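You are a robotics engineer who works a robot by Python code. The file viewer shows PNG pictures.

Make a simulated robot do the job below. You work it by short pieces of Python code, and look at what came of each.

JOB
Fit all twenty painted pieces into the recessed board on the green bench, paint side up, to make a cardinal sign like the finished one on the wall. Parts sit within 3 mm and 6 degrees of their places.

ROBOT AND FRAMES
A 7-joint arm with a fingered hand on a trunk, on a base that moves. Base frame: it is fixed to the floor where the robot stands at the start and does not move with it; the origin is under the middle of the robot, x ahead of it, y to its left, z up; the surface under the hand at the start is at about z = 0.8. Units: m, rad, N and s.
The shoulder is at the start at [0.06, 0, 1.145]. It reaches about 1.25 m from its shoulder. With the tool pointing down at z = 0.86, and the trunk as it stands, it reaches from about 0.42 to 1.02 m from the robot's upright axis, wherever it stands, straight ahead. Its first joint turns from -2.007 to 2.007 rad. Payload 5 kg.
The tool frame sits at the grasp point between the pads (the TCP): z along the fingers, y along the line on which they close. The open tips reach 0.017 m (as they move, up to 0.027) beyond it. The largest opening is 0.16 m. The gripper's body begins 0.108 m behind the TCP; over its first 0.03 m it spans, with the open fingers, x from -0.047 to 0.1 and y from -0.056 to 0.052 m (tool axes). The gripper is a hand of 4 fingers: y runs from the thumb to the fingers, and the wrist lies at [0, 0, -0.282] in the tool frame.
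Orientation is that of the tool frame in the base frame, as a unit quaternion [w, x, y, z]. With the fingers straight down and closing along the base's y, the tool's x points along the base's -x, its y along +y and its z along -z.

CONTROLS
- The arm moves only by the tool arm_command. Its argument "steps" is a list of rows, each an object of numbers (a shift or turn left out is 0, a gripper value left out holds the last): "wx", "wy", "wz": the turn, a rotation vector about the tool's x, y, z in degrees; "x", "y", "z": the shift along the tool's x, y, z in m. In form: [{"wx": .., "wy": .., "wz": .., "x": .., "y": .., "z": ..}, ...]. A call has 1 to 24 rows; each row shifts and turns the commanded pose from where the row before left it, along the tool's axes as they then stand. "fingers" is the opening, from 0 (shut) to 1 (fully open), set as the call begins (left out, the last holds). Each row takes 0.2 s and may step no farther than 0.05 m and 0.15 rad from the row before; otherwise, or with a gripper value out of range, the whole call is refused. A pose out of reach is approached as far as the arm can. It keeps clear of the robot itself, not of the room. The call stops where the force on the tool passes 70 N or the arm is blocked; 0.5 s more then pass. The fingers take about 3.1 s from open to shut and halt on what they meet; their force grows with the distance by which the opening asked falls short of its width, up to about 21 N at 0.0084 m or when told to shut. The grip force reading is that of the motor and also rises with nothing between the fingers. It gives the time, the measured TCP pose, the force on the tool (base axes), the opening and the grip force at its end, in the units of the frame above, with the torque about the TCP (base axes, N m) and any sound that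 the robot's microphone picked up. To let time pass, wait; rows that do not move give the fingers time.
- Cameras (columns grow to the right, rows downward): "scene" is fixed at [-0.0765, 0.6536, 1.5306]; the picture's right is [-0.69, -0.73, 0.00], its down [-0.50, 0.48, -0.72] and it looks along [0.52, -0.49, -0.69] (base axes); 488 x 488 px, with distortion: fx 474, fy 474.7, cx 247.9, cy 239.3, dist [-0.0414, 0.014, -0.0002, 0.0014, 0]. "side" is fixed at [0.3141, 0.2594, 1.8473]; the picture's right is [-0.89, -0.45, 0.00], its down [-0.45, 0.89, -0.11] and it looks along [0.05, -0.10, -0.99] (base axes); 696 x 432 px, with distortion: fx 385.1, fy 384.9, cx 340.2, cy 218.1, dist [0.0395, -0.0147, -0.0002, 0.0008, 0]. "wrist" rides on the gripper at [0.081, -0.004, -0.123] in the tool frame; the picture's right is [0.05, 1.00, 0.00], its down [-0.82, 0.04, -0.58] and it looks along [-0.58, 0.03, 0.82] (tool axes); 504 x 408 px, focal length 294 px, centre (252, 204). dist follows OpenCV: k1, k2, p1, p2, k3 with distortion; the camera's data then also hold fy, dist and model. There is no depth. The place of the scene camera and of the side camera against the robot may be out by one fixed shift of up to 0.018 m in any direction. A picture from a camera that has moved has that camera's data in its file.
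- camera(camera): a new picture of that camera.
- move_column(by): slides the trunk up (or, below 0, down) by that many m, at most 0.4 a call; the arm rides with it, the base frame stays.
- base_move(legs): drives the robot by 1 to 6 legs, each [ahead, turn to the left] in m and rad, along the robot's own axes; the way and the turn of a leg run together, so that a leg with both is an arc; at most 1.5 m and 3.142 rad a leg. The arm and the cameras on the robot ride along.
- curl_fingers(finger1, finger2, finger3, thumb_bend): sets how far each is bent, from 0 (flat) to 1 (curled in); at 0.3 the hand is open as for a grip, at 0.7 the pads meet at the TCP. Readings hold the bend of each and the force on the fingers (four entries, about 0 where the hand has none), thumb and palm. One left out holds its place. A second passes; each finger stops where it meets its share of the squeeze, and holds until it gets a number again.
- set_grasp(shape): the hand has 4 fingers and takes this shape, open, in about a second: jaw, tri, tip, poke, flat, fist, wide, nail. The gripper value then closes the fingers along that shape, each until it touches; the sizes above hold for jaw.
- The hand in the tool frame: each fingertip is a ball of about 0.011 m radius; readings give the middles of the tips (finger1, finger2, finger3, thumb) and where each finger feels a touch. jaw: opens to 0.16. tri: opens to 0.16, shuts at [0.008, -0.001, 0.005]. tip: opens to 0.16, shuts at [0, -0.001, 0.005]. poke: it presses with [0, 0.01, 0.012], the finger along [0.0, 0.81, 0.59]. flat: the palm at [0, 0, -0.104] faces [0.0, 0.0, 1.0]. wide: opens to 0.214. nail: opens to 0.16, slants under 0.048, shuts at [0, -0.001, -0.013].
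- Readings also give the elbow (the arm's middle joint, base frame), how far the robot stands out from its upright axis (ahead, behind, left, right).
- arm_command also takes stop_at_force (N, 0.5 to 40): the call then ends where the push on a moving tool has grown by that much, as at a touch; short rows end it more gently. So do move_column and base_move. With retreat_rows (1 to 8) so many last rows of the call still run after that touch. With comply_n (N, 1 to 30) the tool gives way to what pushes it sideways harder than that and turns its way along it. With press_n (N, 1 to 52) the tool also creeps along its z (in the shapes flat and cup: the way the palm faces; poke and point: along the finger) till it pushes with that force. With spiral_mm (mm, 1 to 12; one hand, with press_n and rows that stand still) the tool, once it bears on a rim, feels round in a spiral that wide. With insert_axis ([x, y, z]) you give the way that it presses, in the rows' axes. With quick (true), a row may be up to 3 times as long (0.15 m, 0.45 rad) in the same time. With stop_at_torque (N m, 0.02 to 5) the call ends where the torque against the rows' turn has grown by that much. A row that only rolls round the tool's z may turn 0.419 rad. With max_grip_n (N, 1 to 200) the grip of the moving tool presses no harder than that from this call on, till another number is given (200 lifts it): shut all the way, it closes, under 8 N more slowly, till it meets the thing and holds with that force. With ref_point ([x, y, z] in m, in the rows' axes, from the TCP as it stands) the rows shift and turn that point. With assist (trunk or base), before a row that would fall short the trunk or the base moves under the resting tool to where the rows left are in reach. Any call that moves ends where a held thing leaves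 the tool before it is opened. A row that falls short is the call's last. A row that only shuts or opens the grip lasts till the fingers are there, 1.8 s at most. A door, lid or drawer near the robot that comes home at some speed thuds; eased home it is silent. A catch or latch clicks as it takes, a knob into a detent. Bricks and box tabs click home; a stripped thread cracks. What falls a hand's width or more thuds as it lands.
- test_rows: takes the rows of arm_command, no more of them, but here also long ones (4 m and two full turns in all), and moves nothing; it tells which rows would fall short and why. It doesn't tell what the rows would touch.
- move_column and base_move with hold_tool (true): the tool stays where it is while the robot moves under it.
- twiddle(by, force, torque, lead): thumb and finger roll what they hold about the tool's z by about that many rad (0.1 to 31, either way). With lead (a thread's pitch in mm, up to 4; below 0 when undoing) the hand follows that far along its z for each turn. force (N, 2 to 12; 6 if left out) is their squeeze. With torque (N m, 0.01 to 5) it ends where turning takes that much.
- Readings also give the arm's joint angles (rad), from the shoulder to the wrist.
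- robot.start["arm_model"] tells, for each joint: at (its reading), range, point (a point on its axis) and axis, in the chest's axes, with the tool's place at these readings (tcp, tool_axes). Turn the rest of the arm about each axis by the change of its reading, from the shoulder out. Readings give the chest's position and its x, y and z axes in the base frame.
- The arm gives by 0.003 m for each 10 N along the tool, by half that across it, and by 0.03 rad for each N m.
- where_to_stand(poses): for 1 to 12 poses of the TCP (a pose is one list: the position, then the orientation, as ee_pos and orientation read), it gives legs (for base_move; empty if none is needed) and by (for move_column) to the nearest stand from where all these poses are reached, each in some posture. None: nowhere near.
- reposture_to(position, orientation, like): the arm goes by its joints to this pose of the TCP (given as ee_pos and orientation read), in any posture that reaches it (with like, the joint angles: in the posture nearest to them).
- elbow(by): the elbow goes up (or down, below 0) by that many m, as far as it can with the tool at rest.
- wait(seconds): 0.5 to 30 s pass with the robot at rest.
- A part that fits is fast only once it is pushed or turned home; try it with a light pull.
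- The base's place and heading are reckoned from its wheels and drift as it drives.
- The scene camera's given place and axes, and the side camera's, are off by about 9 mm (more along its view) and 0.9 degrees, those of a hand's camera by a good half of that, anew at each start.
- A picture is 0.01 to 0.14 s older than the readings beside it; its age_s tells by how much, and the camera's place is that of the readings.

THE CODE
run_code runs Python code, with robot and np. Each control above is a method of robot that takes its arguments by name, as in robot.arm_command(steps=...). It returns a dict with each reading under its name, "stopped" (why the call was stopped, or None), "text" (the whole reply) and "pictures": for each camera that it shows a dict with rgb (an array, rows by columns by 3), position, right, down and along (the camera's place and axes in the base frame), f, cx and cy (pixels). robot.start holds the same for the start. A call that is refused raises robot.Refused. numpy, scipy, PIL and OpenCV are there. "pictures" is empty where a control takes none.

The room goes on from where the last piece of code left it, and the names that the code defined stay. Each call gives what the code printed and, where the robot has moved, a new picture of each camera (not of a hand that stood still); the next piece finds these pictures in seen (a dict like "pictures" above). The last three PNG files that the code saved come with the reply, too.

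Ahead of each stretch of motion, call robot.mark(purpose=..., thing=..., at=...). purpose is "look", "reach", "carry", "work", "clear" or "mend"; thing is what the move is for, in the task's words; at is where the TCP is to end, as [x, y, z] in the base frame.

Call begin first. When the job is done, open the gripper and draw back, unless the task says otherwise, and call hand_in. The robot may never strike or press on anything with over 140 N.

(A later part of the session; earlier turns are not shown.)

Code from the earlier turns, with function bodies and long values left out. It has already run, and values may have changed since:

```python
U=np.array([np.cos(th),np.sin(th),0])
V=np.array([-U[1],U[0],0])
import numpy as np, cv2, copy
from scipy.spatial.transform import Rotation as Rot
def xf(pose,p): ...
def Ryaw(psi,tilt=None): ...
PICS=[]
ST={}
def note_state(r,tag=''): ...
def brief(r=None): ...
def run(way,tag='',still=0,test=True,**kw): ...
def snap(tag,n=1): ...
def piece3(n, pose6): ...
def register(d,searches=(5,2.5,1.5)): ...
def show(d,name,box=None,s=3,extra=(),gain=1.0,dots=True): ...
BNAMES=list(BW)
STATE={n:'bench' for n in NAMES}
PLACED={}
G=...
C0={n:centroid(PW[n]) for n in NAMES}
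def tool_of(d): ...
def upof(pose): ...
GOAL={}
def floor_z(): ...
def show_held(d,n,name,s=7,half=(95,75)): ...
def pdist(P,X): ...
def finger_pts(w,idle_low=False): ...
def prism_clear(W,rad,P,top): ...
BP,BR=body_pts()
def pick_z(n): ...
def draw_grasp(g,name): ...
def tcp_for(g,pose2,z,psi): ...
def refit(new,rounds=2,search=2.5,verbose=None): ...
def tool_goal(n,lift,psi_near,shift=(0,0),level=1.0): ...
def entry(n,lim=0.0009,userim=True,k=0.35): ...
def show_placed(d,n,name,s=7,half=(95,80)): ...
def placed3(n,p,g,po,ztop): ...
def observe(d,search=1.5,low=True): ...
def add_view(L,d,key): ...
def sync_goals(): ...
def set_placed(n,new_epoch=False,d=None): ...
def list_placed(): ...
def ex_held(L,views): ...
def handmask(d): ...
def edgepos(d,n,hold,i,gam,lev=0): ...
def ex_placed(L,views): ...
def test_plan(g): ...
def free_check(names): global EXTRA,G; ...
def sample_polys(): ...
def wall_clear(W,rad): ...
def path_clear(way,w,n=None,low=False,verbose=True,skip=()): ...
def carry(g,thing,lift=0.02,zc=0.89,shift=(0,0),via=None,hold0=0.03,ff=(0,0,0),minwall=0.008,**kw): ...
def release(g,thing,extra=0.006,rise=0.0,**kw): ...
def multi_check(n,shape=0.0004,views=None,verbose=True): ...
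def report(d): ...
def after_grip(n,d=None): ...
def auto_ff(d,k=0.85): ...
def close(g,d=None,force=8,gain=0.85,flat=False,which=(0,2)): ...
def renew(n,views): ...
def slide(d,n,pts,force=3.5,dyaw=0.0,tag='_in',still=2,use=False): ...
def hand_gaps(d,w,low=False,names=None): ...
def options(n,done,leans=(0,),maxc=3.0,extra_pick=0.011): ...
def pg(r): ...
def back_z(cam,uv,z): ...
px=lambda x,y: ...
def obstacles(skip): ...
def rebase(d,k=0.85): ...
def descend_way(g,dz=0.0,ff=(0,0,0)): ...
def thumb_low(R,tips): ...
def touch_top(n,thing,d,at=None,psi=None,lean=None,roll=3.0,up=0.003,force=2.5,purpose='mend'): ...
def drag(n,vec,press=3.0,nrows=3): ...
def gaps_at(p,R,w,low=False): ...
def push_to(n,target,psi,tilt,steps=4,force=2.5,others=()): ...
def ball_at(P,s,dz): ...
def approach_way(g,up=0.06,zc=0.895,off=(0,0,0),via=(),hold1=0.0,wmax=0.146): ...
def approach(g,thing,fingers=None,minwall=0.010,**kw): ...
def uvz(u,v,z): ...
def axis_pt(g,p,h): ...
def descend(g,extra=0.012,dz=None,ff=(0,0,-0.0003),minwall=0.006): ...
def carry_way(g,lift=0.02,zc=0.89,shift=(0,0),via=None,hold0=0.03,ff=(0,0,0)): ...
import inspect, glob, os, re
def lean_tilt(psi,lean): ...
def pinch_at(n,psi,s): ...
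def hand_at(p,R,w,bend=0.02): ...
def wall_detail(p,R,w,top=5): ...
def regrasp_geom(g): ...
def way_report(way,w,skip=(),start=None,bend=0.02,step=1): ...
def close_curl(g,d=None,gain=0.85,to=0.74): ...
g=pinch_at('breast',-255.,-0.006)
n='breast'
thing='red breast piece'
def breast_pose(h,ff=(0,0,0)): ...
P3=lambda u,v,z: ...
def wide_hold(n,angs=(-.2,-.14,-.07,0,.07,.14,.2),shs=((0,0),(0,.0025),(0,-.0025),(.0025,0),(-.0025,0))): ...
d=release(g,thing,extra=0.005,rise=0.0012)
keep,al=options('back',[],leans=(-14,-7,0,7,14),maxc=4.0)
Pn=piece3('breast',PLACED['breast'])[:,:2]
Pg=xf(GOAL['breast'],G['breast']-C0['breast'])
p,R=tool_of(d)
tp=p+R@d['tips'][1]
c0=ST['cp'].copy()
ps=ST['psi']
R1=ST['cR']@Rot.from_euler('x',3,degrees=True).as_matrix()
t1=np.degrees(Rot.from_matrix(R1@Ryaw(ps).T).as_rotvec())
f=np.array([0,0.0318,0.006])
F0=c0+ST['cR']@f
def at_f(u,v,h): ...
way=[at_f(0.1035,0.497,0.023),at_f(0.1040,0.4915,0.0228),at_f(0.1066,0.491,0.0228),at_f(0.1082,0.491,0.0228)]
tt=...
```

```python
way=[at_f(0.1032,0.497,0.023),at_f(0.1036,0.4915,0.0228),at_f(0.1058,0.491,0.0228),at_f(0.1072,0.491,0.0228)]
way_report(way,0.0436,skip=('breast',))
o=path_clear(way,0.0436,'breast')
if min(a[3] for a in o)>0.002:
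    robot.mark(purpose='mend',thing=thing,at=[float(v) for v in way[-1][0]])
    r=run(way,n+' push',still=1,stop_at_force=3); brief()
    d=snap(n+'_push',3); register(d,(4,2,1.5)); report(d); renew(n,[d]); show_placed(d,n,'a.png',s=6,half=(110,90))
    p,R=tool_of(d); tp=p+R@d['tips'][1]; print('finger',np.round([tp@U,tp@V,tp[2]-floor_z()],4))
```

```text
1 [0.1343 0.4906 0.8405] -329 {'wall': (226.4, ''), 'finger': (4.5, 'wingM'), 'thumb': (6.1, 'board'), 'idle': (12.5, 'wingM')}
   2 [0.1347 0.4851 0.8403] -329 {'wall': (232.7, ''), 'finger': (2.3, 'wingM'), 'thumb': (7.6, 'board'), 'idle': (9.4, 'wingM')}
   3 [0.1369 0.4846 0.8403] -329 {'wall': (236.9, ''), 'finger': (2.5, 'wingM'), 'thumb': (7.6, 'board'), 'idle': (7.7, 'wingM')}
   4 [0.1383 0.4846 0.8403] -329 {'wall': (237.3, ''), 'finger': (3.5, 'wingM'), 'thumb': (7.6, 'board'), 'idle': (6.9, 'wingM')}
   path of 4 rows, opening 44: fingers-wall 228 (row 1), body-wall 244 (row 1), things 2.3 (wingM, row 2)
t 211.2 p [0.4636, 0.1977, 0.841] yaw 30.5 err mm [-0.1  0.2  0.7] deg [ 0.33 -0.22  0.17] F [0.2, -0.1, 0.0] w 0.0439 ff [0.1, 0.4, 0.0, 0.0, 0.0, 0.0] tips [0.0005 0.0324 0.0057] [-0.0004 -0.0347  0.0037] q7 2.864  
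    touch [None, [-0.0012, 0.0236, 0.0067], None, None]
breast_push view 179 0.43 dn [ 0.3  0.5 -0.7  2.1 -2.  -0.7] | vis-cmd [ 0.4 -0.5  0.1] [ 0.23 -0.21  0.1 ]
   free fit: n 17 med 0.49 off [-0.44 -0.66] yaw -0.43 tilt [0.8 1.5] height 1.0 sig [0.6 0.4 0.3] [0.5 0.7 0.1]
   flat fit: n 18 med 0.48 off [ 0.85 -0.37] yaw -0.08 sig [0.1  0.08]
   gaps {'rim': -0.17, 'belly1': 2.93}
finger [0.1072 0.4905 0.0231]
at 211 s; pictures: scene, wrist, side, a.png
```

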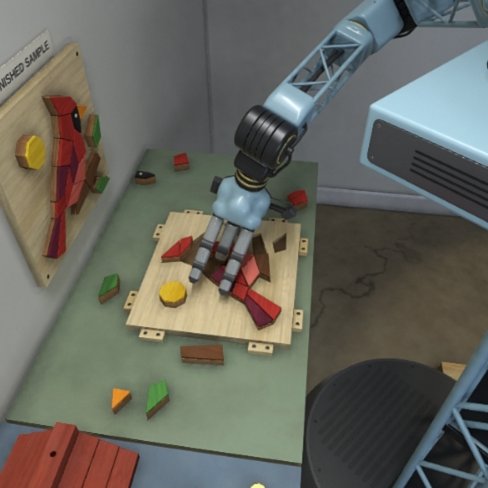

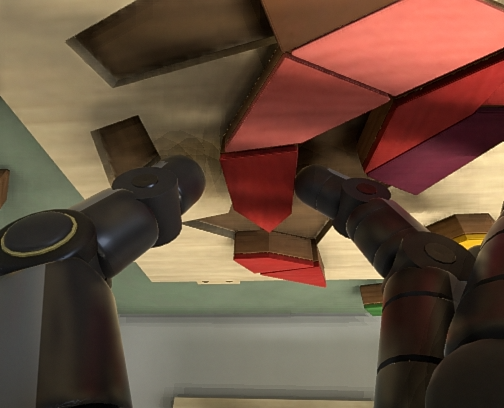

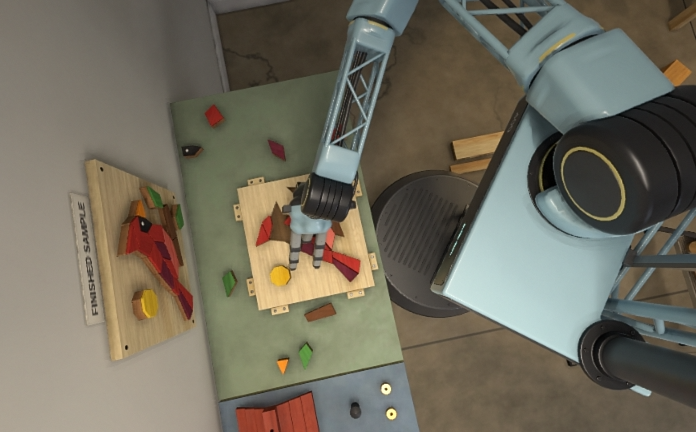

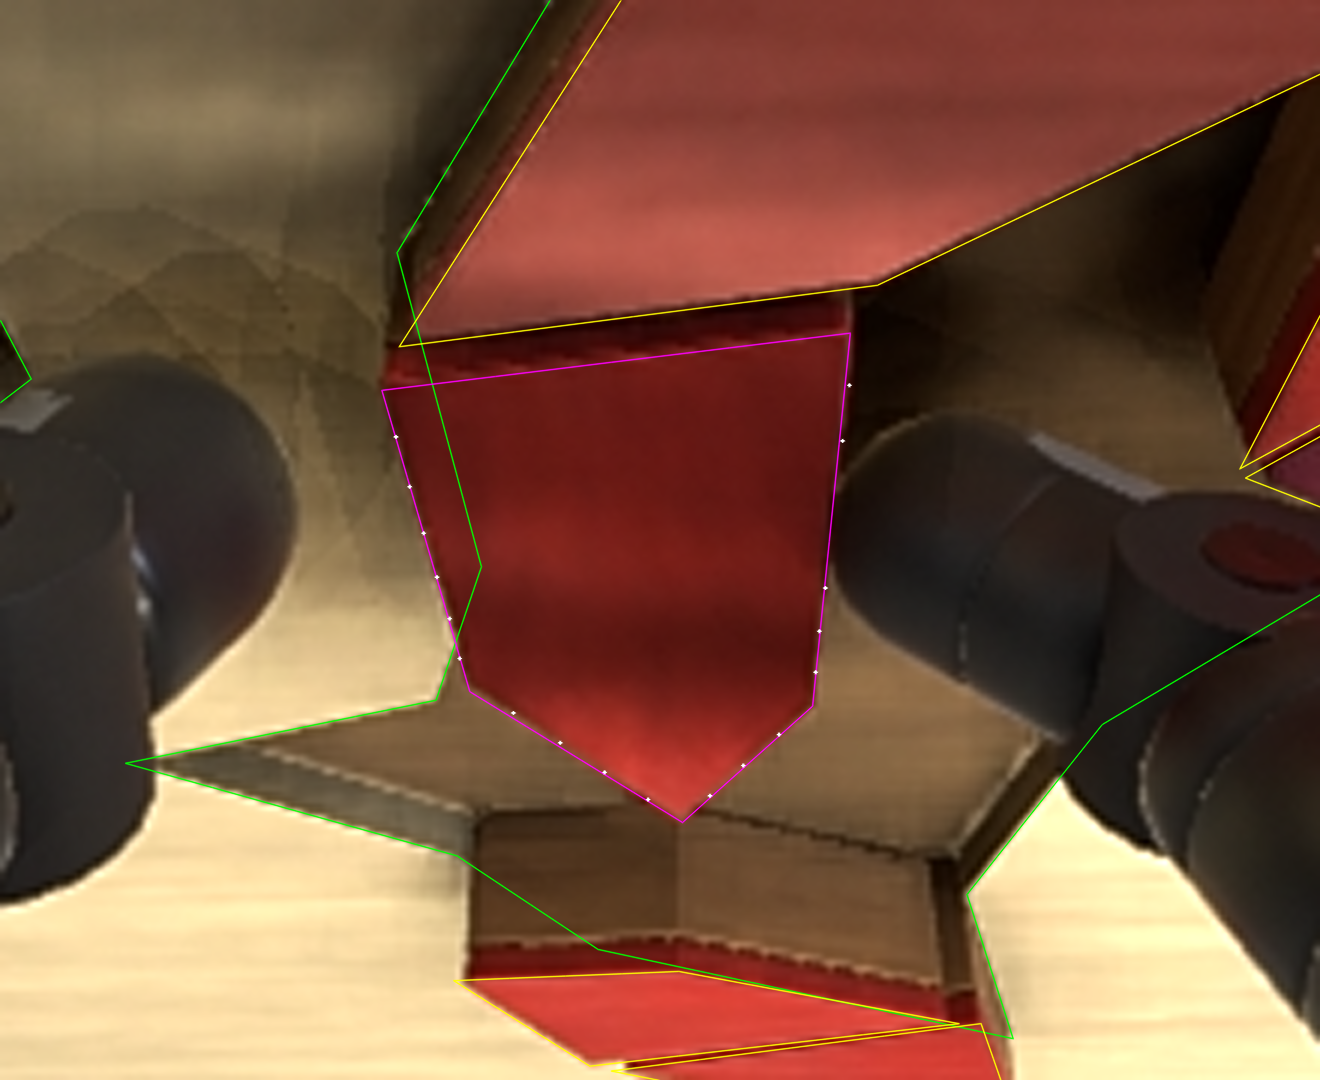

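```python
L=refit([d],rounds=1)
code=r'''
def place_eval(q,lean,shift=(0,0),extra=0.004,margin=0.0015,skip=(),bend=0.03,top=0.0012):
    """grip so that the higher ball's middle is `top` under the piece's top; lowest height of the piece at which the hand is clear"""
    n=q['n']; h=G['h'+n+'_'][0]; q=dict(q,lean=lean); psi0=q['psi0']; R0=Ryaw(psi0,lean_tilt(psi0,lean)); p0=tcp_for(q,np.r_[C0[n],0],pick_z(n),psi0)
    pts,_=finger_pts(q['w']); zz=(pts[[0,10]]@R0.T+p0)[:,2]-G['zt'][0]; dz=min(h-top-zz.max(),0.006); psi1=psi0+np.degrees(GOAL[n][2]); R1=Ryaw(psi1,lean_tilt(psi1,lean))
    p1=tcp_for(q,GOAL[n]+np.r_[shift,0],pick_z(n)+dz-G['zt'][0]+floor_z(),psi1); obs=[o for o in obstacles(n) if o[0] not in skip and o[0]!='board' and o[0]!='cleat' and STATE.get(o[0])=='placed']
    l=lean if np.isscalar(lean) else lean[1]; out={}
    W,rad,B=hand_at(p1,R1,q['w']+extra,bend); hs=np.arange(0,0.025,0.0005); WW=W[None]+hs[:,None,None]*np.array([0,0,1.])
    for m,P,tp in obs:
        if pdist(P,W[:,:2])[0].min()>0.02: continue
        c=prism_clear(WW,rad,P,tp)
        for k,sl in (('f',slice(0,10)),('t',slice(10,20)),('i',slice(20,26))):
            ok=c[:,sl].min(1)>=margin; z=hs[np.argmax(ok)] if ok.any() else 0.03
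            if z>0: out[k+':'+m]=round(float(z*1000),1)
    inside=lambda X:max(-pdist(G[k],X[None,:2])[0][0] for k in BNAMES)
    for k,i,low in (('f',0,0.0118),('t',10,0.0147+0.00019*abs(l)),('i',20,0.013),('i',23,0.013)):
        z=(floor_z() if inside(W[i])>0.009 else G['zb'][0])+low-W[i,2]
        if z>0: out[k+':board']=round(float(z*1000),1)
    W0,rad,B0=hand_at(p0+[0,0,dz],R0,q['w']+0.012); ob0=obstacles(n)
    pk=min(prism_clear(W0,rad,P,tp).min() for m,P,tp in ob0); pw=min(wall_clear(W0,rad),wall_clear(B0,BR))
    return dict(zs=max(list(out.values())+[0]),why=out,dz=dz,pick=round(float(pk*1000),1),wall=round(float(pw*1000),1),balls=np.round((zz+dz)*1000,1),psi1=psi1)
'''
open('/workdir/runs/start0/lib36.py','w').write(code); exec(code)
res=[]
for psi in range(-228,-203,3):
  for s in np.arange(-0.008,0.0081,0.002):
    q=pinch_at('back',psi,s)
    if q['rob']>20 or q['com']>0.007: continue
    for lean in (-7,0,7):
      for roll in (-4,0,4,8):
        e=place_eval(q,(roll,lean)); res.append((e['zs']+q['rob']*0.05+q['com']*100+abs(lean)*.02+abs(roll)*.05,psi,round(s*1000),lean,roll,round(q['rob']),round(q['com']*1000),e))
res.sort(key=lambda r:r[0])
for r in res[:12]: print(round(r[0],1),r[1:7],r[7])
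r=res[0]; g=pinch_at('back',float(r[1]),r[2]/1000); g.update(lean=(r[4],r[3]),dz=r[7]['dz'],psi1=(r[7]['psi1']+300)%360-300); print(g); draw_grasp(g,'a.png')
```

```text
he [ 0.0005  0.0036  0.0035  0.0028  0.0039 -0.0012] [0.0001 0.0002 0.0002 0.0004 0.0005 0.0005]
zt [0.8009] zb [0.8173] dep [0.006] tp [0.0046] bias [0.1204]
breast_push [ 0.2  0.5 -0.6  1.9 -1.8 -0.6] 203 0.36
gaps [0.0007] [0.0001] worst shape [(0.9, 'bird'), (1.0, 'cheek'), (1.0, 'tailM'), (1.1, 'wingR')]
1.5 (-222, 6, 0, 0, 19, 5) {'zs': 0, 'why': {}, 'dz': np.float64(-0.0011999999999999858), 'pick': 59.0, 'wall': 26.8, 'balls': array([18.1, 20.4]), 'psi1': np.float64(-376.62030398286186)}
1.6 (-222, 6, 7, 0, 19, 5) {'zs': 0, 'why': {}, 'dz': np.float64(-0.001192546151641334), 'pick': 55.9, 'wall': 28.0, 'balls': array([18.1, 20.4]), 'psi1': np.float64(-376.62030398286186)}
1.7 (-219, 6, 0, 0, 14, 5) {'zs': 0.5, 'why': {'t:breast': 0.5}, 'dz': np.float64(-0.0011999999999999858), 'pick': 56.7, 'wall': 27.5, 'balls': array([18.1, 20.4]), 'psi1': np.float64(-373.62030398286186)}
1.8 (-222, 4, 0, 0, 19, 3) {'zs': 0.5, 'why': {'t:breast': 0.5}, 'dz': np.float64(-0.0011999999999999858), 'pick': 57.3, 'wall': 27.5, 'balls': array([18.1, 20.4]), 'psi1': np.float64(-376.62030398286186)}
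1.8 (-222, 6, -7, -4, 19, 5) {'zs': 0, 'why': {}, 'dz': np.float64(-0.0008944678986774271), 'pick': 59.9, 'wall': 18.9, 'balls': array([20.4, 18.6]), 'psi1': np.float64(-376.62030398286186)}
2.7 (-222, 6, 0, -4, 19, 5) {'zs': 1.0, 'why': {'t:breast': 1.0}, 'dz': np.float64(-0.0008897256673756695), 'pick': 57.4, 'wall': 22.9, 'balls': array([20.4, 18.6]), 'psi1': np.float64(-376.62030398286186)}
3.4 (-219, 6, 7, 0, 14, 5) {'zs': 2.0, 'why': {'t:breast': 2.0}, 'dz': np.float64(-0.001192546151641334), 'pick': 53.5, 'wall': 29.0, 'balls': array([18.1, 20.4]), 'psi1': np.float64(-373.62030398286186)}
3.4 (-222, 4, 7, 0, 19, 3) {'zs': 2.0, 'why': {'t:breast': 2.0}, 'dz': np.float64(-0.001192546151641334), 'pick': 54.3, 'wall': 28.6, 'balls': array([18.1, 20.4]), 'psi1': np.float64(-376.62030398286186)}
4.0 (-216, 6, 0, 0, 9, 5) {'zs': 3.0, 'why': {'t:breast': 3.0}, 'dz': np.float64(-0.0011999999999999858), 'pick': 54.2, 'wall': 28.3, 'balls': array([18.1, 20.4]), 'psi1': np.float64(-370.62030398286186)}
4.0 (-219, 4, 0, 0, 14, 3) {'zs': 3.0, 'why': {'t:breast': 3.0}, 'dz': np.float64(-0.0011999999999999858), 'pick': 55.0, 'wall': 28.1, 'balls': array([18.1, 20.4]), 'psi1': np.float64(-373.62030398286186)}
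4.1 (-222, 2, 0, 0, 19, 1) {'zs': 3.0, 'why': {'t:breast': 3.0}, 'dz': np.float64(-0.0011999999999999858), 'pick': 55.7, 'wall': 28.1, 'balls': array([18.1, 20.4]), 'psi1': np.float64(-376.62030398286186)}
4.1 (-219, 6, -7, -4, 14, 5) {'zs': 2.5, 'why': {'t:breast': 2.5}, 'dz': np.float64(-0.0008795943265383979), 'pick': 57.5, 'wall': 16.6, 'balls': array([20.4, 18.6]), 'psi1': np.float64(-373.62030398286186)}
{'n': 'back', 'psi0': -222.0, 's': 0.006, 'w': 0.03695697692519248, 'mid': array([ 0.006 , -0.0022]), 'al': 18.660403900670367, 'rob': 18.698491384250097, 'com': 0.005234809778559523, 'v1': 0.019852197414424528, 'v2': 0.0071623924945154105, 'lean': (0, 0), 'dz': np.float64(-0.0011999999999999858), 'psi1': np.float64(-16.620303982861856)}
at 211 s; pictures: a.png
```

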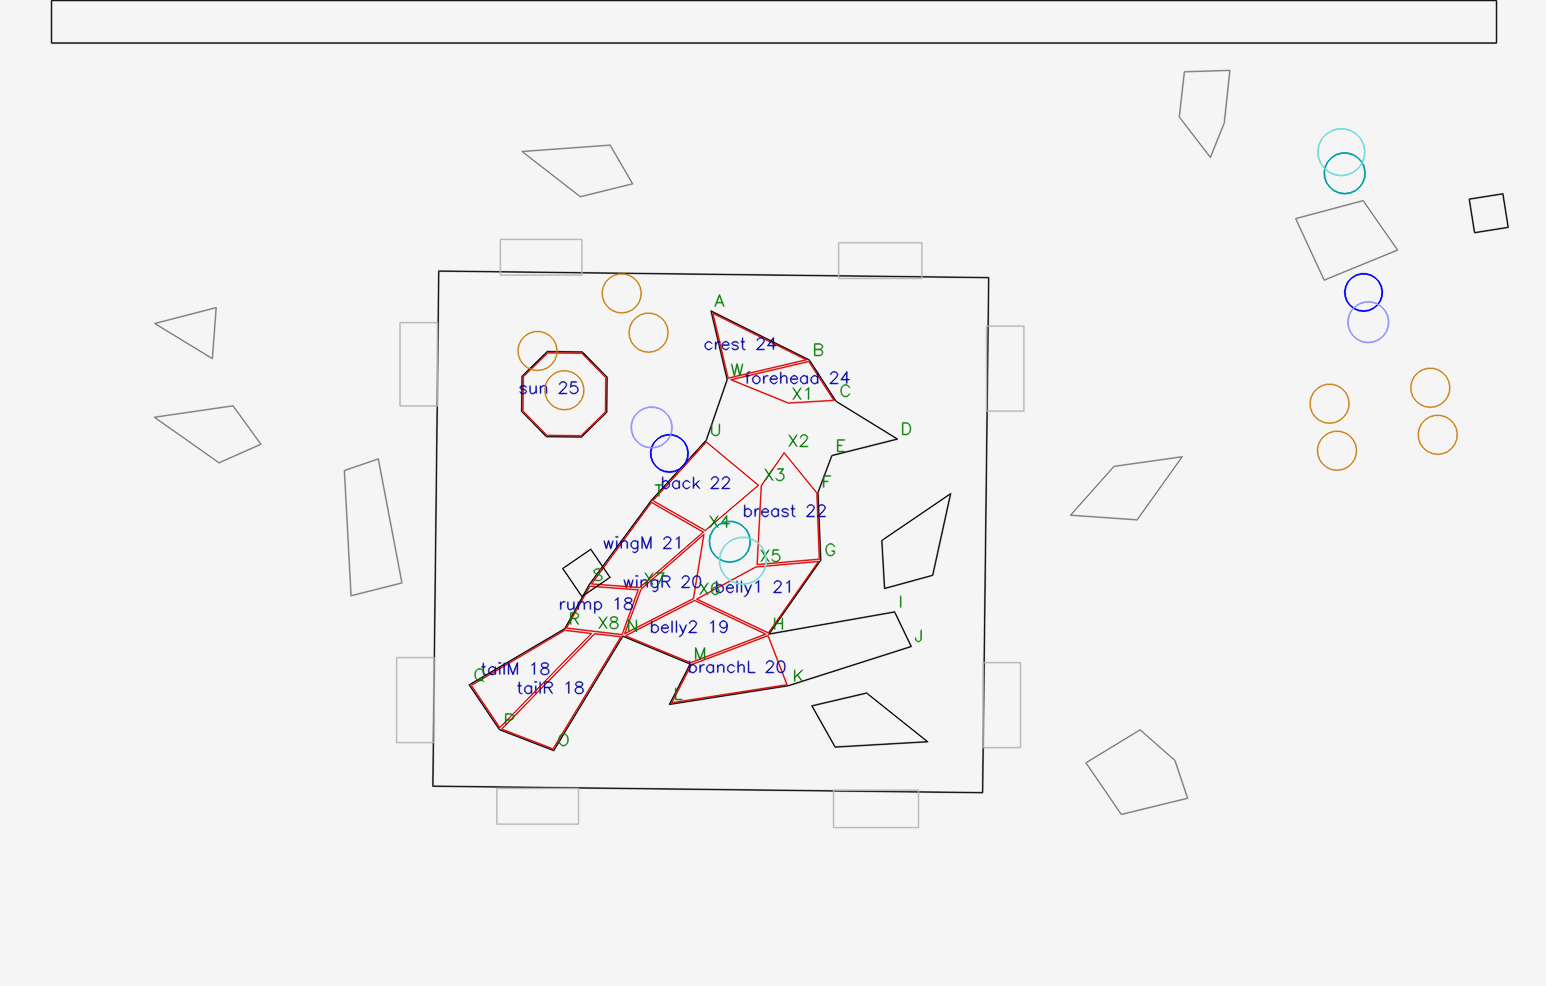

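```python
res=[]
for psi in (-223,-221,-219):
  for s in (0.004,0.005,0.006,0.007):
    q=pinch_at('back',psi,s)
    for lean in (-9,-6,-3,0,3):
      for roll in (-3,-2,-1,0):
        for mg in (0.003,0.0026,0.0022,0.0018,0.0014):
            e=place_eval(q,(roll,lean),margin=mg,top=0.0008)
            if e['zs']<=0.5: res.append((-mg*1000+q['rob']*0.08+q['com']*60+e['zs']*0.3,mg,psi,round(s*1000),lean,roll,round(q['rob']),round(q['com']*1000),e)); break
res.sort(key=lambda r:r[0])
for r in res[:12]: print(round(r[0],2),r[1:8],{k:r[8][k] for k in ('zs','why','balls','wall')})
```

```text
-1.25 (0.003, -221, 7, -6, -2, 17, 6) {'zs': 0, 'why': {}, 'balls': array([20.6, 20.8]), 'wall': 23.7}
-1.25 (0.003, -221, 7, -3, -1, 17, 6) {'zs': 0, 'why': {}, 'balls': array([19.6, 20.8]), 'wall': 25.2}
-1.16 (0.003, -221, 6, -9, -2, 17, 5) {'zs': 0.5, 'why': {'t:breast': 0.5, 'i:sun': 0.5}, 'balls': array([20.6, 20.8]), 'wall': 23.4}
-1.1 (0.003, -221, 7, -9, -3, 17, 6) {'zs': 0.5, 'why': {'t:belly1': 0.5}, 'balls': array([20.8, 20. ]), 'wall': 22.1}
-1.1 (0.003, -221, 7, -9, -2, 17, 6) {'zs': 0.5, 'why': {'i:sun': 0.5}, 'balls': array([20.6, 20.8]), 'wall': 23.1}
-1.1 (0.003, -221, 7, -3, -2, 17, 6) {'zs': 0.5, 'why': {'t:breast': 0.5}, 'balls': array([20.6, 20.8]), 'wall': 24.2}
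-1.1 (0.003, -221, 7, 0, -1, 17, 6) {'zs': 0.5, 'why': {'t:breast': 0.5}, 'balls': array([19.6, 20.8]), 'wall': 25.7}
-1.07 (0.003, -223, 6, -6, -3, 20, 5) {'zs': 0, 'why': {}, 'balls': array([20.8, 20. ]), 'wall': 22.8}
-1.07 (0.003, -223, 6, -6, -2, 20, 5) {'zs': 0, 'why': {}, 'balls': array([20.6, 20.8]), 'wall': 23.8}
-1.07 (0.003, -223, 6, -3, -2, 20, 5) {'zs': 0, 'why': {}, 'balls': array([20.6, 20.8]), 'wall': 24.2}
-1.07 (0.003, -223, 6, -3, -1, 20, 5) {'zs': 0, 'why': {}, 'balls': array([19.6, 20.8]), 'wall': 25.2}
-1.07 (0.003, -223, 6, 0, -1, 20, 5) {'zs': 0, 'why': {}, 'balls': array([19.6, 20.8]), 'wall': 25.6}
at 211 s; pictures: none, as the robot has not moved
```

```python
n='back'; thing='red back piece'; g=pinch_at(n,-221.,0.006); e=place_eval(g,(-2,-6),margin=0.0025,top=0.0008); print(e)
g.update(lean=(-2,-6),dz=e['dz'],psi1=e['psi1']+360,zs=0.0); test_plan(g)
code=r'''
def approach(g,thing,fingers=None,minwall=0.010,first=(),dry=False,**kw):
    """first: shifts of the first rows (to ease off), before the flowing path"""
    n=g['n']; c0=ST['cp'].copy(); w0=[(c0+np.array(f),ST['psi'],ST['tilt']) for f in first]
    if w0: ST['cp']=w0[-1][0]
    try: p,way=approach_way(g,**kw)
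    finally: ST['cp']=c0
    way=w0+way; w=max(ST['tips'][1][1]-ST['tips'][3][1]-0.022,0.16*(fingers or 0)); o=path_clear(way,w,n)
    if dry: way_report(way,w); return way
    if min(min(a[1],a[2]) for a in o)<minwall: raise RuntimeError('too near the wall')
    robot.mark(purpose='reach',thing=thing,at=[float(v) for v in p])
    r=run(way,n+' pre',**({} if fingers is None else dict(fingers=fingers))); brief()
    d=snap(n+'_pre',2); register(d,(6,3,1.5)); report(d); el=np.array(r['elbow']); print('   elbow',np.round([el@U,el@V,el[2]],3),r['joint angles']); return d
'''
open('/workdir/runs/start0/lib37.py','w').write(code); exec(code)
rebase(d); way=approach(g,thing,first=[-0.0015*U+[0,0,0.002]],off=-0.012*V,dry=True)
```

```text
{'zs': 0, 'why': {}, 'dz': np.float64(0.0002650270855566843), 'pick': 59.7, 'wall': 24.0, 'balls': array([20.6, 20.8]), 'psi1': np.float64(-375.62030398286186)}
every row is in reach
   path of 17 rows, opening 45: fingers-wall 33 (row 17), body-wall 39 (row 17), things 5.6 (breast, row 2)
   1 [0.1374 0.4846 0.8424] -329 {'wall': (237.6, ''), 'finger': (-0.5, 'breast'), 'thumb': (8.1, 'board'), 'idle': (7.0, 'wingM')}
   2 [0.1374 0.4846 0.8609] -329 {'wall': (237.6, ''), 'finger': (2.6, 'breast'), 'thumb': (10.1, 'breast'), 'idle': (12.2, 'wingM')}
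   3 [0.1439 0.4879 0.8873] -326 {'wall': (238.3, ''), 'finger': (18.4, 'breast'), 'thumb': (25.5, 'breast'), 'idle': (29.5, 'wingM')}
   4 [0.1674 0.4998 0.8954] -318 {'wall': (241.7, ''), 'finger': (37.9, 'breast'), 'thumb': (50.4, 'breast'), 'idle': (48.0, 'wingM')}
   5 [0.1928 0.5126 0.8957] -310 {'wall': (232.6, ''), 'finger': (43.2, 'breast'), 'thumb': (64.1, 'board'), 'idle': (52.3, 'wingM')}
   6 [0.2181 0.5254 0.896 ] -302 {'wall': (213.4, ''), 'finger': (45.5, 'breast'), 'thumb': (64.9, 'board'), 'idle': (52.4, 'belly1')}
   7 [0.2435 0.5382 0.8963] -294 {'wall': (194.9, ''), 'finger': (58.3, 'breast'), 'thumb': (65.7, 'board'), 'idle': (52.6, 'breast')}
   8 [0.2689 0.551  0.8966] -286 {'wall': (176.9, ''), 'finger': (59.3, 'board'), 'thumb': (71.3, 'board'), 'idle': (54.5, 'breast')}
   9 [0.2942 0.5638 0.8969] -278 {'wall': (155.0, ''), 'finger': (59.7, 'board'), 'thumb': (77.4, 'cleat'), 'idle': (60.9, 'breast')}
   10 [0.3196 0.5765 0.8972] -270 {'wall': (134.0, ''), 'finger': (65.3, 'board'), 'thumb': (85.4, 'wingD'), 'idle': (71.6, 'breast')}
   11 [0.3449 0.5893 0.8975] -263 {'wall': (114.1, ''), 'finger': (63.9, 'wingD'), 'thumb': (94.2, 'wingD'), 'idle': (76.1, 'wingD')}
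   12 [0.3703 0.6021 0.8978] -255 {'wall': (95.4, ''), 'finger': (66.2, 'wingD'), 'thumb': (81.3, 'back'), 'idle': (75.4, 'wingD')}
   13 [0.3957 0.6149 0.8981] -247 {'wall': (77.9, ''), 'finger': (70.3, 'wingD'), 'thumb': (67.6, 'back'), 'idle': (78.0, 'wingD')}
   14 [0.421  0.6277 0.8984] -239 {'wall': (61.8, ''), 'finger': (75.8, 'back'), 'thumb': (60.2, 'back'), 'idle': (80.4, 'wingD')}
   15 [0.4464 0.6405 0.8987] -231 {'wall': (47.0, ''), 'finger': (64.9, 'back'), 'thumb': (59.3, 'back'), 'idle': (87.3, 'wingD')}
   16 [0.4664 0.6506 0.8959] -225 {'wall': (36.4, ''), 'finger': (61.2, 'back'), 'thumb': (56.4, 'back'), 'idle': (102.9, 'wingD')}
   17 [0.4727 0.6538 0.8864] -221 {'wall': (33.3, ''), 'finger': (52.5, 'back'), 'thumb': (47.0, 'back'), 'idle': (118.1, 'wingD')}
at 211 s; pictures: scene, wrist, side
```

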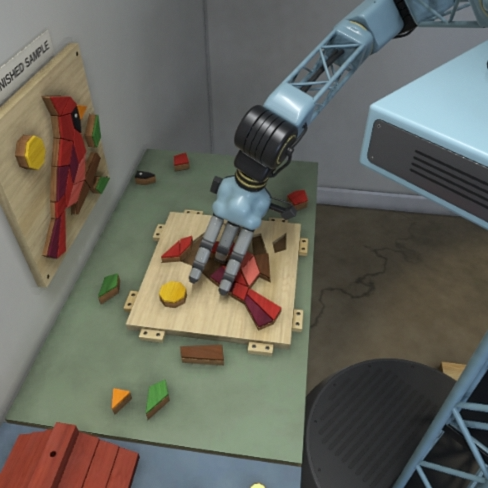

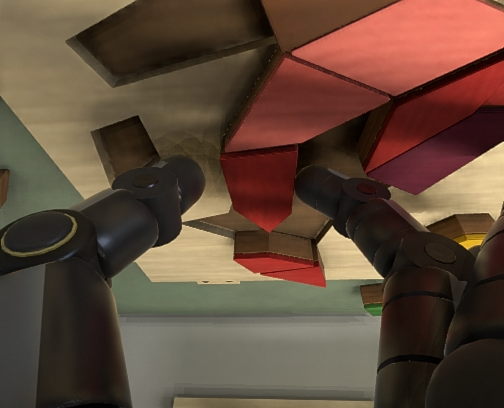

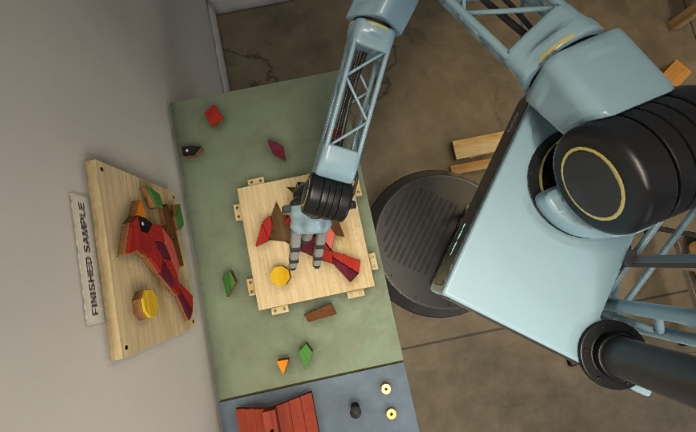

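```python
d=approach(g,thing,first=[-0.0015*U+[0,0,0.002]],off=-0.006*V); L=refit([d],rounds=2,search=3); show(d,'a.png')
```

```text
path of 17 rows, opening 45: fingers-wall 27 (row 17), body-wall 33 (row 17), things 5.6 (breast, row 2)
t 215.0 p [0.8115, 0.0474, 0.8846] yaw 139.2 err mm [ 1.3 -0.5 -1.8] deg [0.12 0.31 0.06] F [-0.2, -0.5, -0.4] w 0.0438 ff [0.0, 0.0, 0.0, 0.1, 0.0, 0.0] tips [-0.0001  0.0322  0.0057] [-0.0004 -0.0347  0.0037] q7 -0.14  
back_pre view 116 0.64 dn [ 1.3 -0.7  0.7 -0.4 -0.4 -0.2] | vis-cmd [ 0.4 -1.7 -1.3] [ 0.08  0.35 -0.04]
   elbow [0.496 0.254 1.353] [0.546, 1.593, 1.134, 1.321, 1.775, -1.192, -0.14]
he [ 0.0005  0.0036  0.0035  0.0028  0.004  -0.0014] [0.0001 0.0001 0.0002 0.0004 0.0004 0.0005]
zt [0.8009] zb [0.8173] dep [0.006] tp [0.0046] bias [0.1266]
back_pre [ 1.1 -0.6  0.7 -0.3 -0.4 -0.5] 126 0.56
gaps [0.0007] [0.0001] worst shape [(0.9, 'wingM'), (1.0, 'cheek'), (1.0, 'tailM'), (1.1, 'wingR')]
at 215 s; pictures: scene, wrist, side, a.png
```

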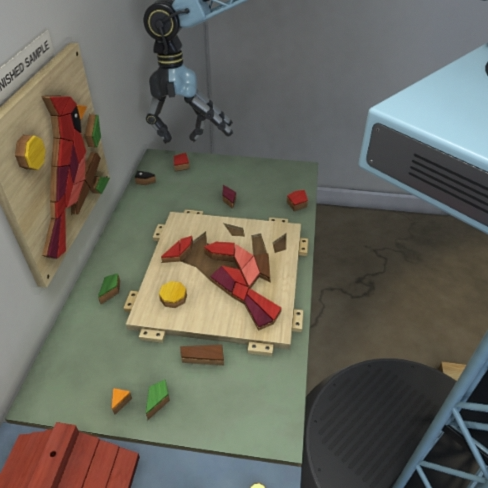

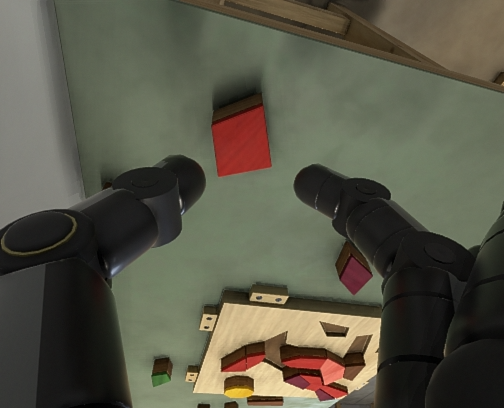

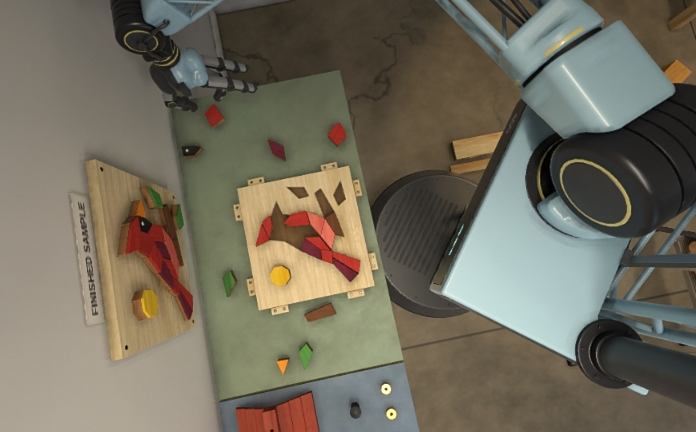

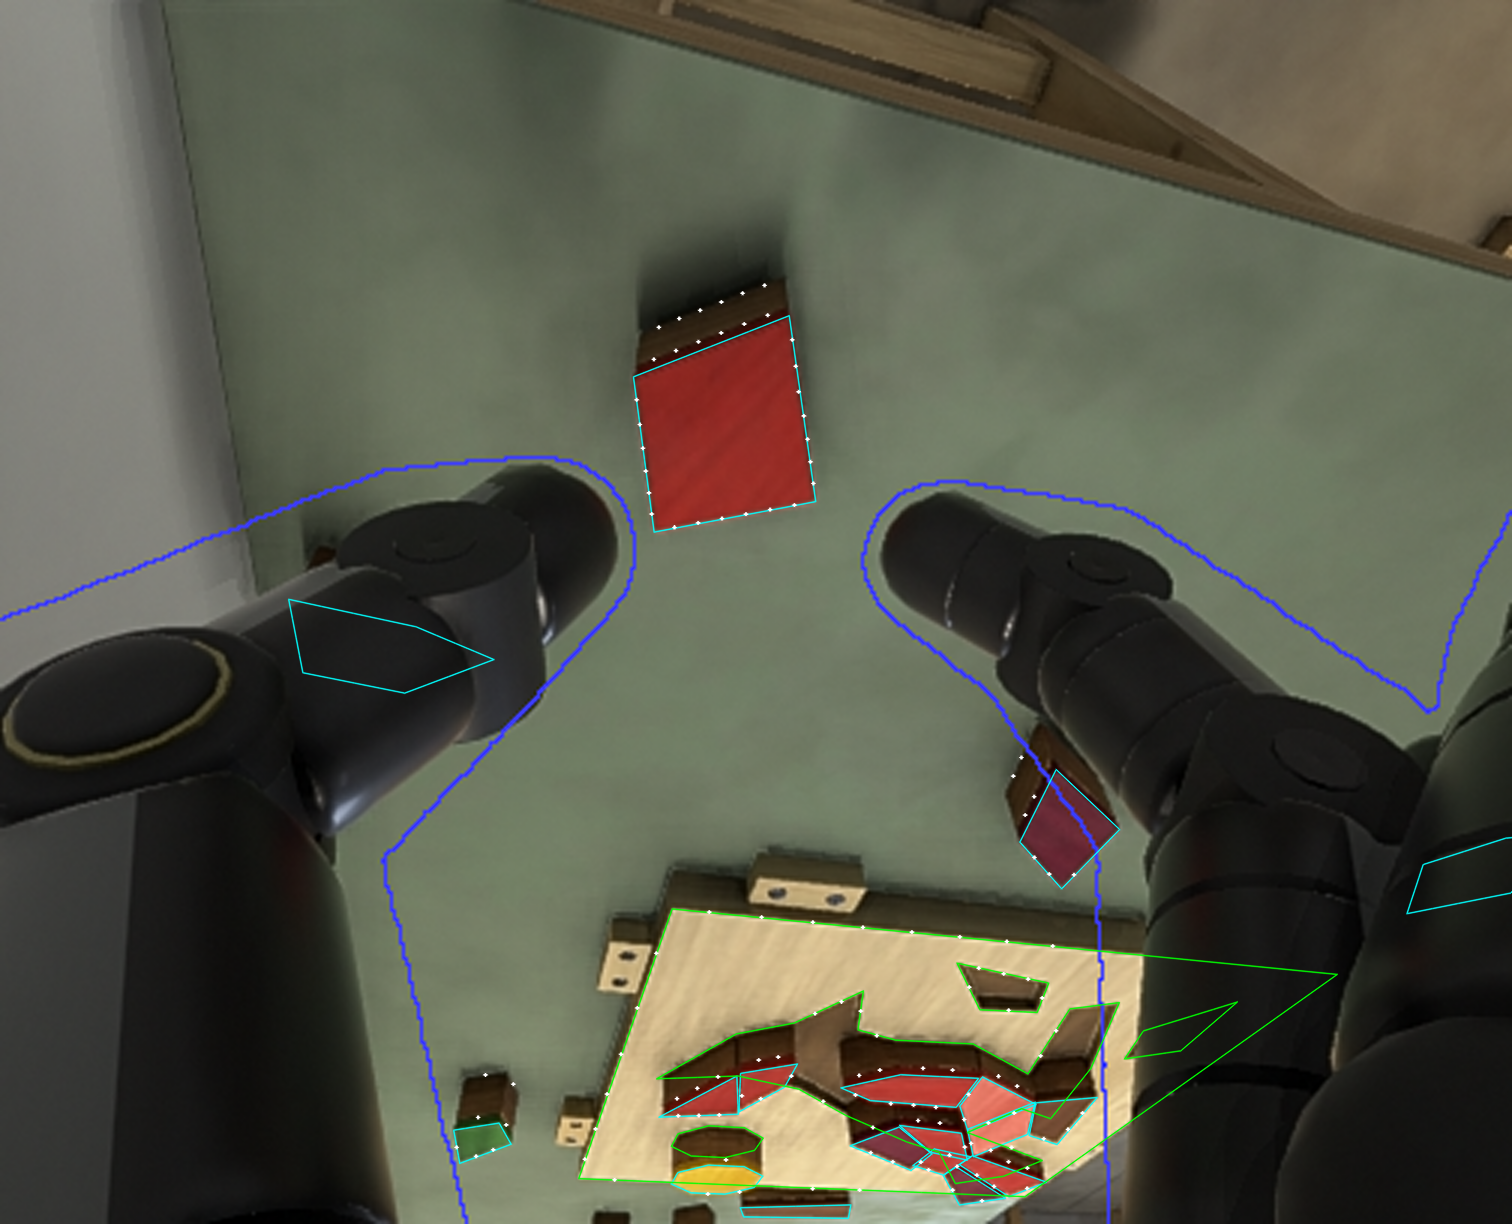

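```python
e=place_eval(g,g['lean'],margin=0.0025,top=0.0008); g['dz']=e['dz']; print(e,G['hback_'])
rebase(d,0.75); d=descend(g,extra=0.012); L=refit([d],rounds=1); show(d,'a.png',(100,60,420,300),4,gain=1.3)
```

```text
{'zs': 0, 'why': {}, 'dz': np.float64(0.00026502708555666693), 'pick': 59.8, 'wall': 24.0, 'balls': array([20.6, 20.8]), 'psi1': np.float64(-375.72199157934205)} [0.0216]
pinch: w 36.9 angle 17 com 5.2
   path of 7 rows, opening 49: fingers-wall 23 (row 4), body-wall 29 (row 4), things 4.5 (back, row 6)
t 216.8 p [0.8079, 0.0548, 0.8265] yaw 139.0 err mm [-0.9  0.4  0. ] deg [ 0.03  0.09 -0.15] F [0.0, -0.5, 0.2] w 0.048 ff [0.1, 0.0, 0.1, 0.0, 0.0, 0.0] tips [-0.0001  0.0353  0.0059] [ 0.0001 -0.0369  0.0038] q7 -0.14  
back_low view 54 0.23 dn [ 0.6  0.3  0.5  0.3 -1.5  1.3] | vis-cmd [-1.6  1.1 -0.1] [ 0.05  0.12 -0.22]
   off the wanted grasp (tool axes) mm [-1.8  0.2  0.7]
he [ 0.0005  0.0036  0.0035  0.0028  0.004  -0.0014] [0.0001 0.0001 0.0002 0.0004 0.0004 0.0005]
zt [0.8009] zb [0.8172] dep [0.006] tp [0.0046] bias [0.132]
back_low [ 0.5  0.3  0.1  0.8 -1.5  1.3] 63 0.35
gaps [0.0007] [0.0001] worst shape [(0.9, 'wingM'), (1.0, 'cheek'), (1.0, 'tailM'), (1.1, 'wingR')]
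at 217 s; pictures: scene, wrist, side, a.png
```

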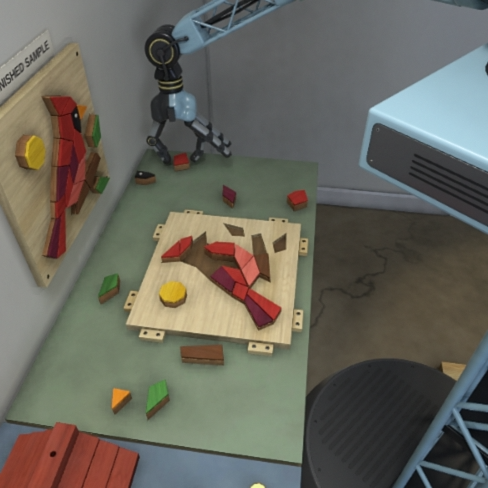

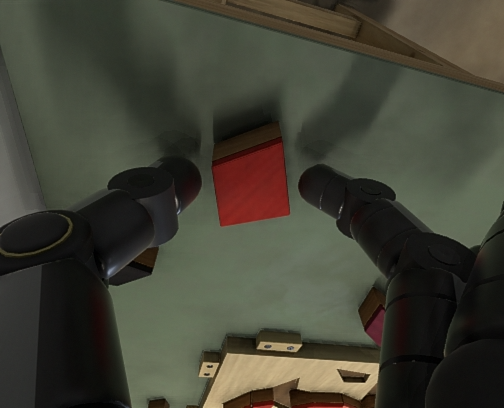

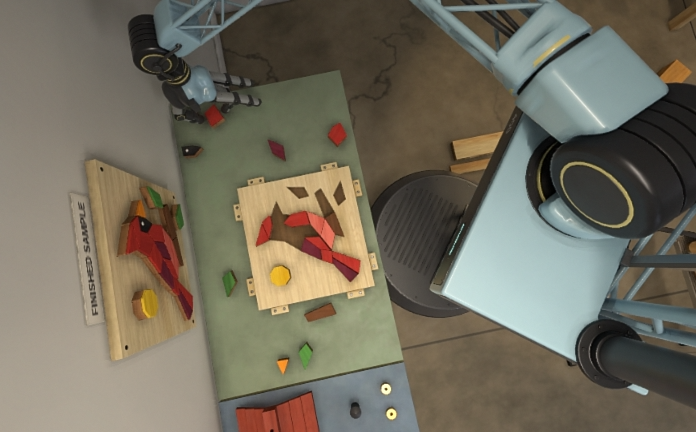

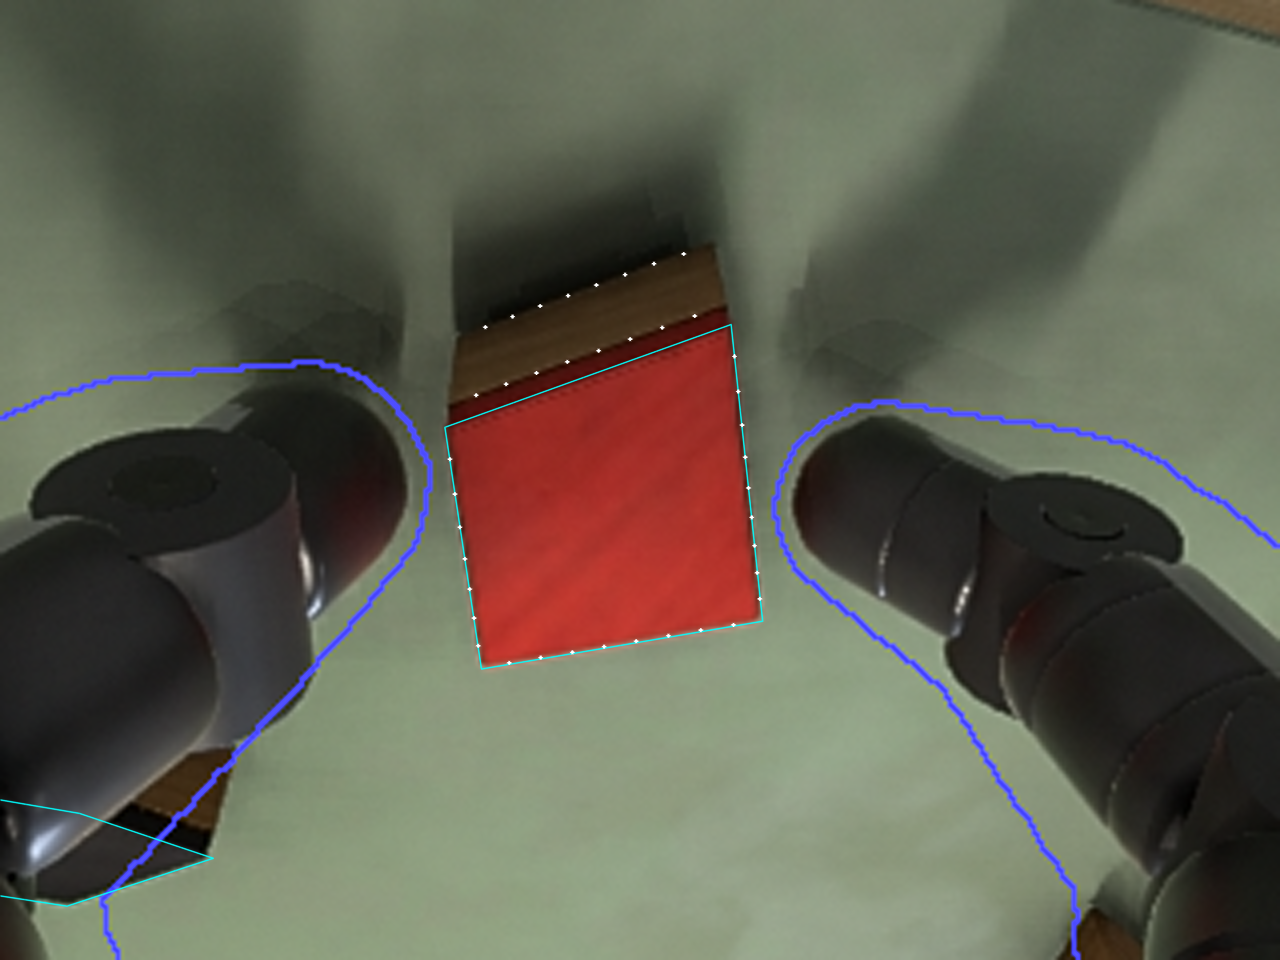

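```python
code=r'''
def pinch(g,d=None,force=12,gain=0.9,to=0.74,tol=(0.0012,0.0016,0.0007)):
    n=g['n']; d=PICS[-1] if d is None else d; regrasp_geom(g); p=tcp_for(g,np.r_[C0[n],0],pick_z(n)+g.get('dz',0),g['psi0']); pv,R=tool_of(d); e=p-pv
    et=R.T@e; print('   correction (tool axes)',np.round(et*1000,1),'z %.1f'%(e[2]*1000))
    if abs(et[0])>tol[0] or abs(et[1])>tol[1] or abs(e[2])>tol[2]:
        r=run([(ST['cp']+gain*e,ST['psi'],ST['tilt'])],n+' trim',max_grip_n=force); brief()
    r=robot.curl_fingers(finger1=0.0,finger2=to,finger3=0.0,thumb_bend=to); note_state(r,n+' close'); brief(); print('   bend',r['bend'])
    return after_grip(n)
def ball_heights(d,n):
    p,R=tool_of(d); up=upof(d['held']); b=d['held'][:3]-up*G['h'+n+'_'][0]
    print('   balls over the bottom',[round(float((p+R@d['tips'][i]-b)@up*1000),1) for i in (1,3)],'of',round(float(G['h'+n+'_'][0]*1000),1))
def final_report(g,shift=(0,0),lift=0.0005,extra=0.005):
    n=g['n']; q=tool_goal(n,lift,g['psi1'],shift); way_report([q],g['w']+extra,skip=(n,),start=(q[0]+[0,0,0.02],q[1],q[2]))
'''
open('/workdir/runs/start0/lib38.py','w').write(code); exec(code)
d=pinch(g); show_held(d,n,'a.png',s=6,half=(110,90)); ball_heights(d,n); sh=entry(n); final_report(g)
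p_,way=carry_way(g,0.027,0.89,sh,None,0.09); way_report(way,g['w'],step=2)
```

```text
pinch: w 37.0 angle 17 com 5.2
   correction (tool axes) [ 1.6 -0.2 -0.3] z 0.1
t 217.2 p [0.809, 0.0538, 0.8279] yaw 139.0 err mm [-1.   0.2  1.3] deg [ 0.03  0.09 -0.15] F [-0.8, 0.4, 0.3] w 0.048 ff [0.1, 0.1, 0.0, 0.0, 0.0, 0.1] tips [-0.0001  0.0353  0.0059] [ 0.0001 -0.0369  0.0038] q7 -0.141  
t 218.6 p [0.8092, 0.0541, 0.8278] yaw 139.0 err mm [-0.8  0.5  1.2] deg [-0.12  0.03 -0.15] F [-0.2, 0.4, 2.5] w 0.1408 ff [0.0, 5.9, 0.0, 0.1, 6.7, 0.0] tips [0.001  0.0311 0.0068] [-0.0001 -0.025   0.0053] q7 -0.141  
    touch [None, [-0.0018, 0.0233, 0.0064], None, [0.001, -0.0137, 0.0059]]
   bend [0.0, 0.6, 0.0, 0.65]
back_grip view 19 0.26 dn [ 0.1  0.6  0.5 -0.3 -2.2  0.2] | vis-cmd [-1.3  1.1  1.2] [-0.04  0.05 -0.26]
   hold: n [31] med [0.36] shift [-0.4  3.6  0.4] turn [-0.3 -0.5  1.1] sig [0.1 0.  0.2] [0.3 0.3 0.1]
   balls over the bottom [21.2, 21.1] of 21.6
   entry shift [ 0.3 -0.8] {'rim': 1.52, 'wingM': 1.79, 'wingR': 1.7, 'breast': 1.68} at goal {'rim': 0.74, 'wingM': 1.62, 'wingR': 1.53, 'breast': 2.5}
   1 [0.0826 0.505  0.8389] -15 {'wall': (144.3, ''), 'finger': (5.3, 'board'), 'thumb': (0.8, 'breast'), 'idle': (6.1, 'sun')}
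   1 [0.4685 0.6634 0.8306] -221 {'wall': (24.6, ''), 'finger': (105.6, 'mask'), 'thumb': (62.7, 'mask'), 'idle': (89.2, 'wingD')}
   3 [0.4712 0.6651 0.877 ] -221 {'wall': (22.9, ''), 'finger': (108.9, 'mask'), 'thumb': (72.7, 'mask'), 'idle': (100.9, 'wingD')}
   5 [0.4274 0.6472 0.89  ] -214 {'wall': (36.2, ''), 'finger': (108.5, 'mask'), 'thumb': (66.0, 'mask'), 'idle': (102.5, 'wingD')}
   7 [0.3987 0.6353 0.89  ] -197 {'wall': (56.0, ''), 'finger': (100.7, 'wingD'), 'thumb': (63.7, 'mask'), 'idle': (103.9, 'wingD')}
   9 [0.37   0.6234 0.89  ] -180 {'wall': (56.6, ''), 'finger': (87.8, 'wingD'), 'thumb': (76.6, 'mask'), 'idle': (103.9, 'wingD')}
   11 [0.3413 0.6115 0.89  ] -163 {'wall': (56.9, ''), 'finger': (80.4, 'wingD'), 'thumb': (75.6, 'cleat'), 'idle': (100.2, 'wingD')}
   13 [0.3127 0.5997 0.89  ] -147 {'wall': (62.8, ''), 'finger': (79.5, 'wingD'), 'thumb': (64.6, 'cleat'), 'idle': (95.0, 'wingD')}
   15 [0.284  0.5878 0.89  ] -130 {'wall': (68.6, ''), 'finger': (71.0, 'cleat'), 'thumb': (57.6, 'board'), 'idle': (92.6, 'wingD')}
   17 [0.2553 0.5759 0.89  ] -113 {'wall': (95.4, ''), 'finger': (61.7, 'board'), 'thumb': (56.9, 'board'), 'idle': (85.4, 'mask')}
   19 [0.2267 0.564  0.89  ] -97 {'wall': (93.9, ''), 'finger': (55.9, 'board'), 'thumb': (56.2, 'board'), 'idle': (94.3, 'board')}
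   21 [0.198  0.5521 0.89  ] -80 {'wall': (68.5, ''), 'finger': (56.4, 'board'), 'thumb': (50.6, 'breast'), 'idle': (86.4, 'board')}
   23 [0.1693 0.5403 0.89  ] -63 {'wall': (69.8, ''), 'finger': (41.5, 'forehead'), 'thumb': (40.5, 'breast'), 'idle': (83.1, 'board')}
   25 [0.1406 0.5284 0.89  ] -47 {'wall': (108.7, ''), 'finger': (39.2, 'forehead'), 'thumb': (39.0, 'breast'), 'idle': (71.5, 'crest')}
   27 [0.112  0.5165 0.89  ] -30 {'wall': (118.2, ''), 'finger': (43.0, 'forehead'), 'thumb': (39.1, 'breast'), 'idle': (69.1, 'crest')}
   29 [0.0875 0.5064 0.8836] -15 {'wall': (135.6, ''), 'finger': (44.3, 'wingM'), 'thumb': (34.8, 'breast'), 'idle': (50.9, 'sun')}
   31 [0.0834 0.5047 0.8664] -15 {'wall': (144.5, ''), 'finger': (28.6, 'wingM'), 'thumb': (19.9, 'breast'), 'idle': (33.6, 'sun')}
at 219 s; pictures: scene, wrist, side, a.png
```

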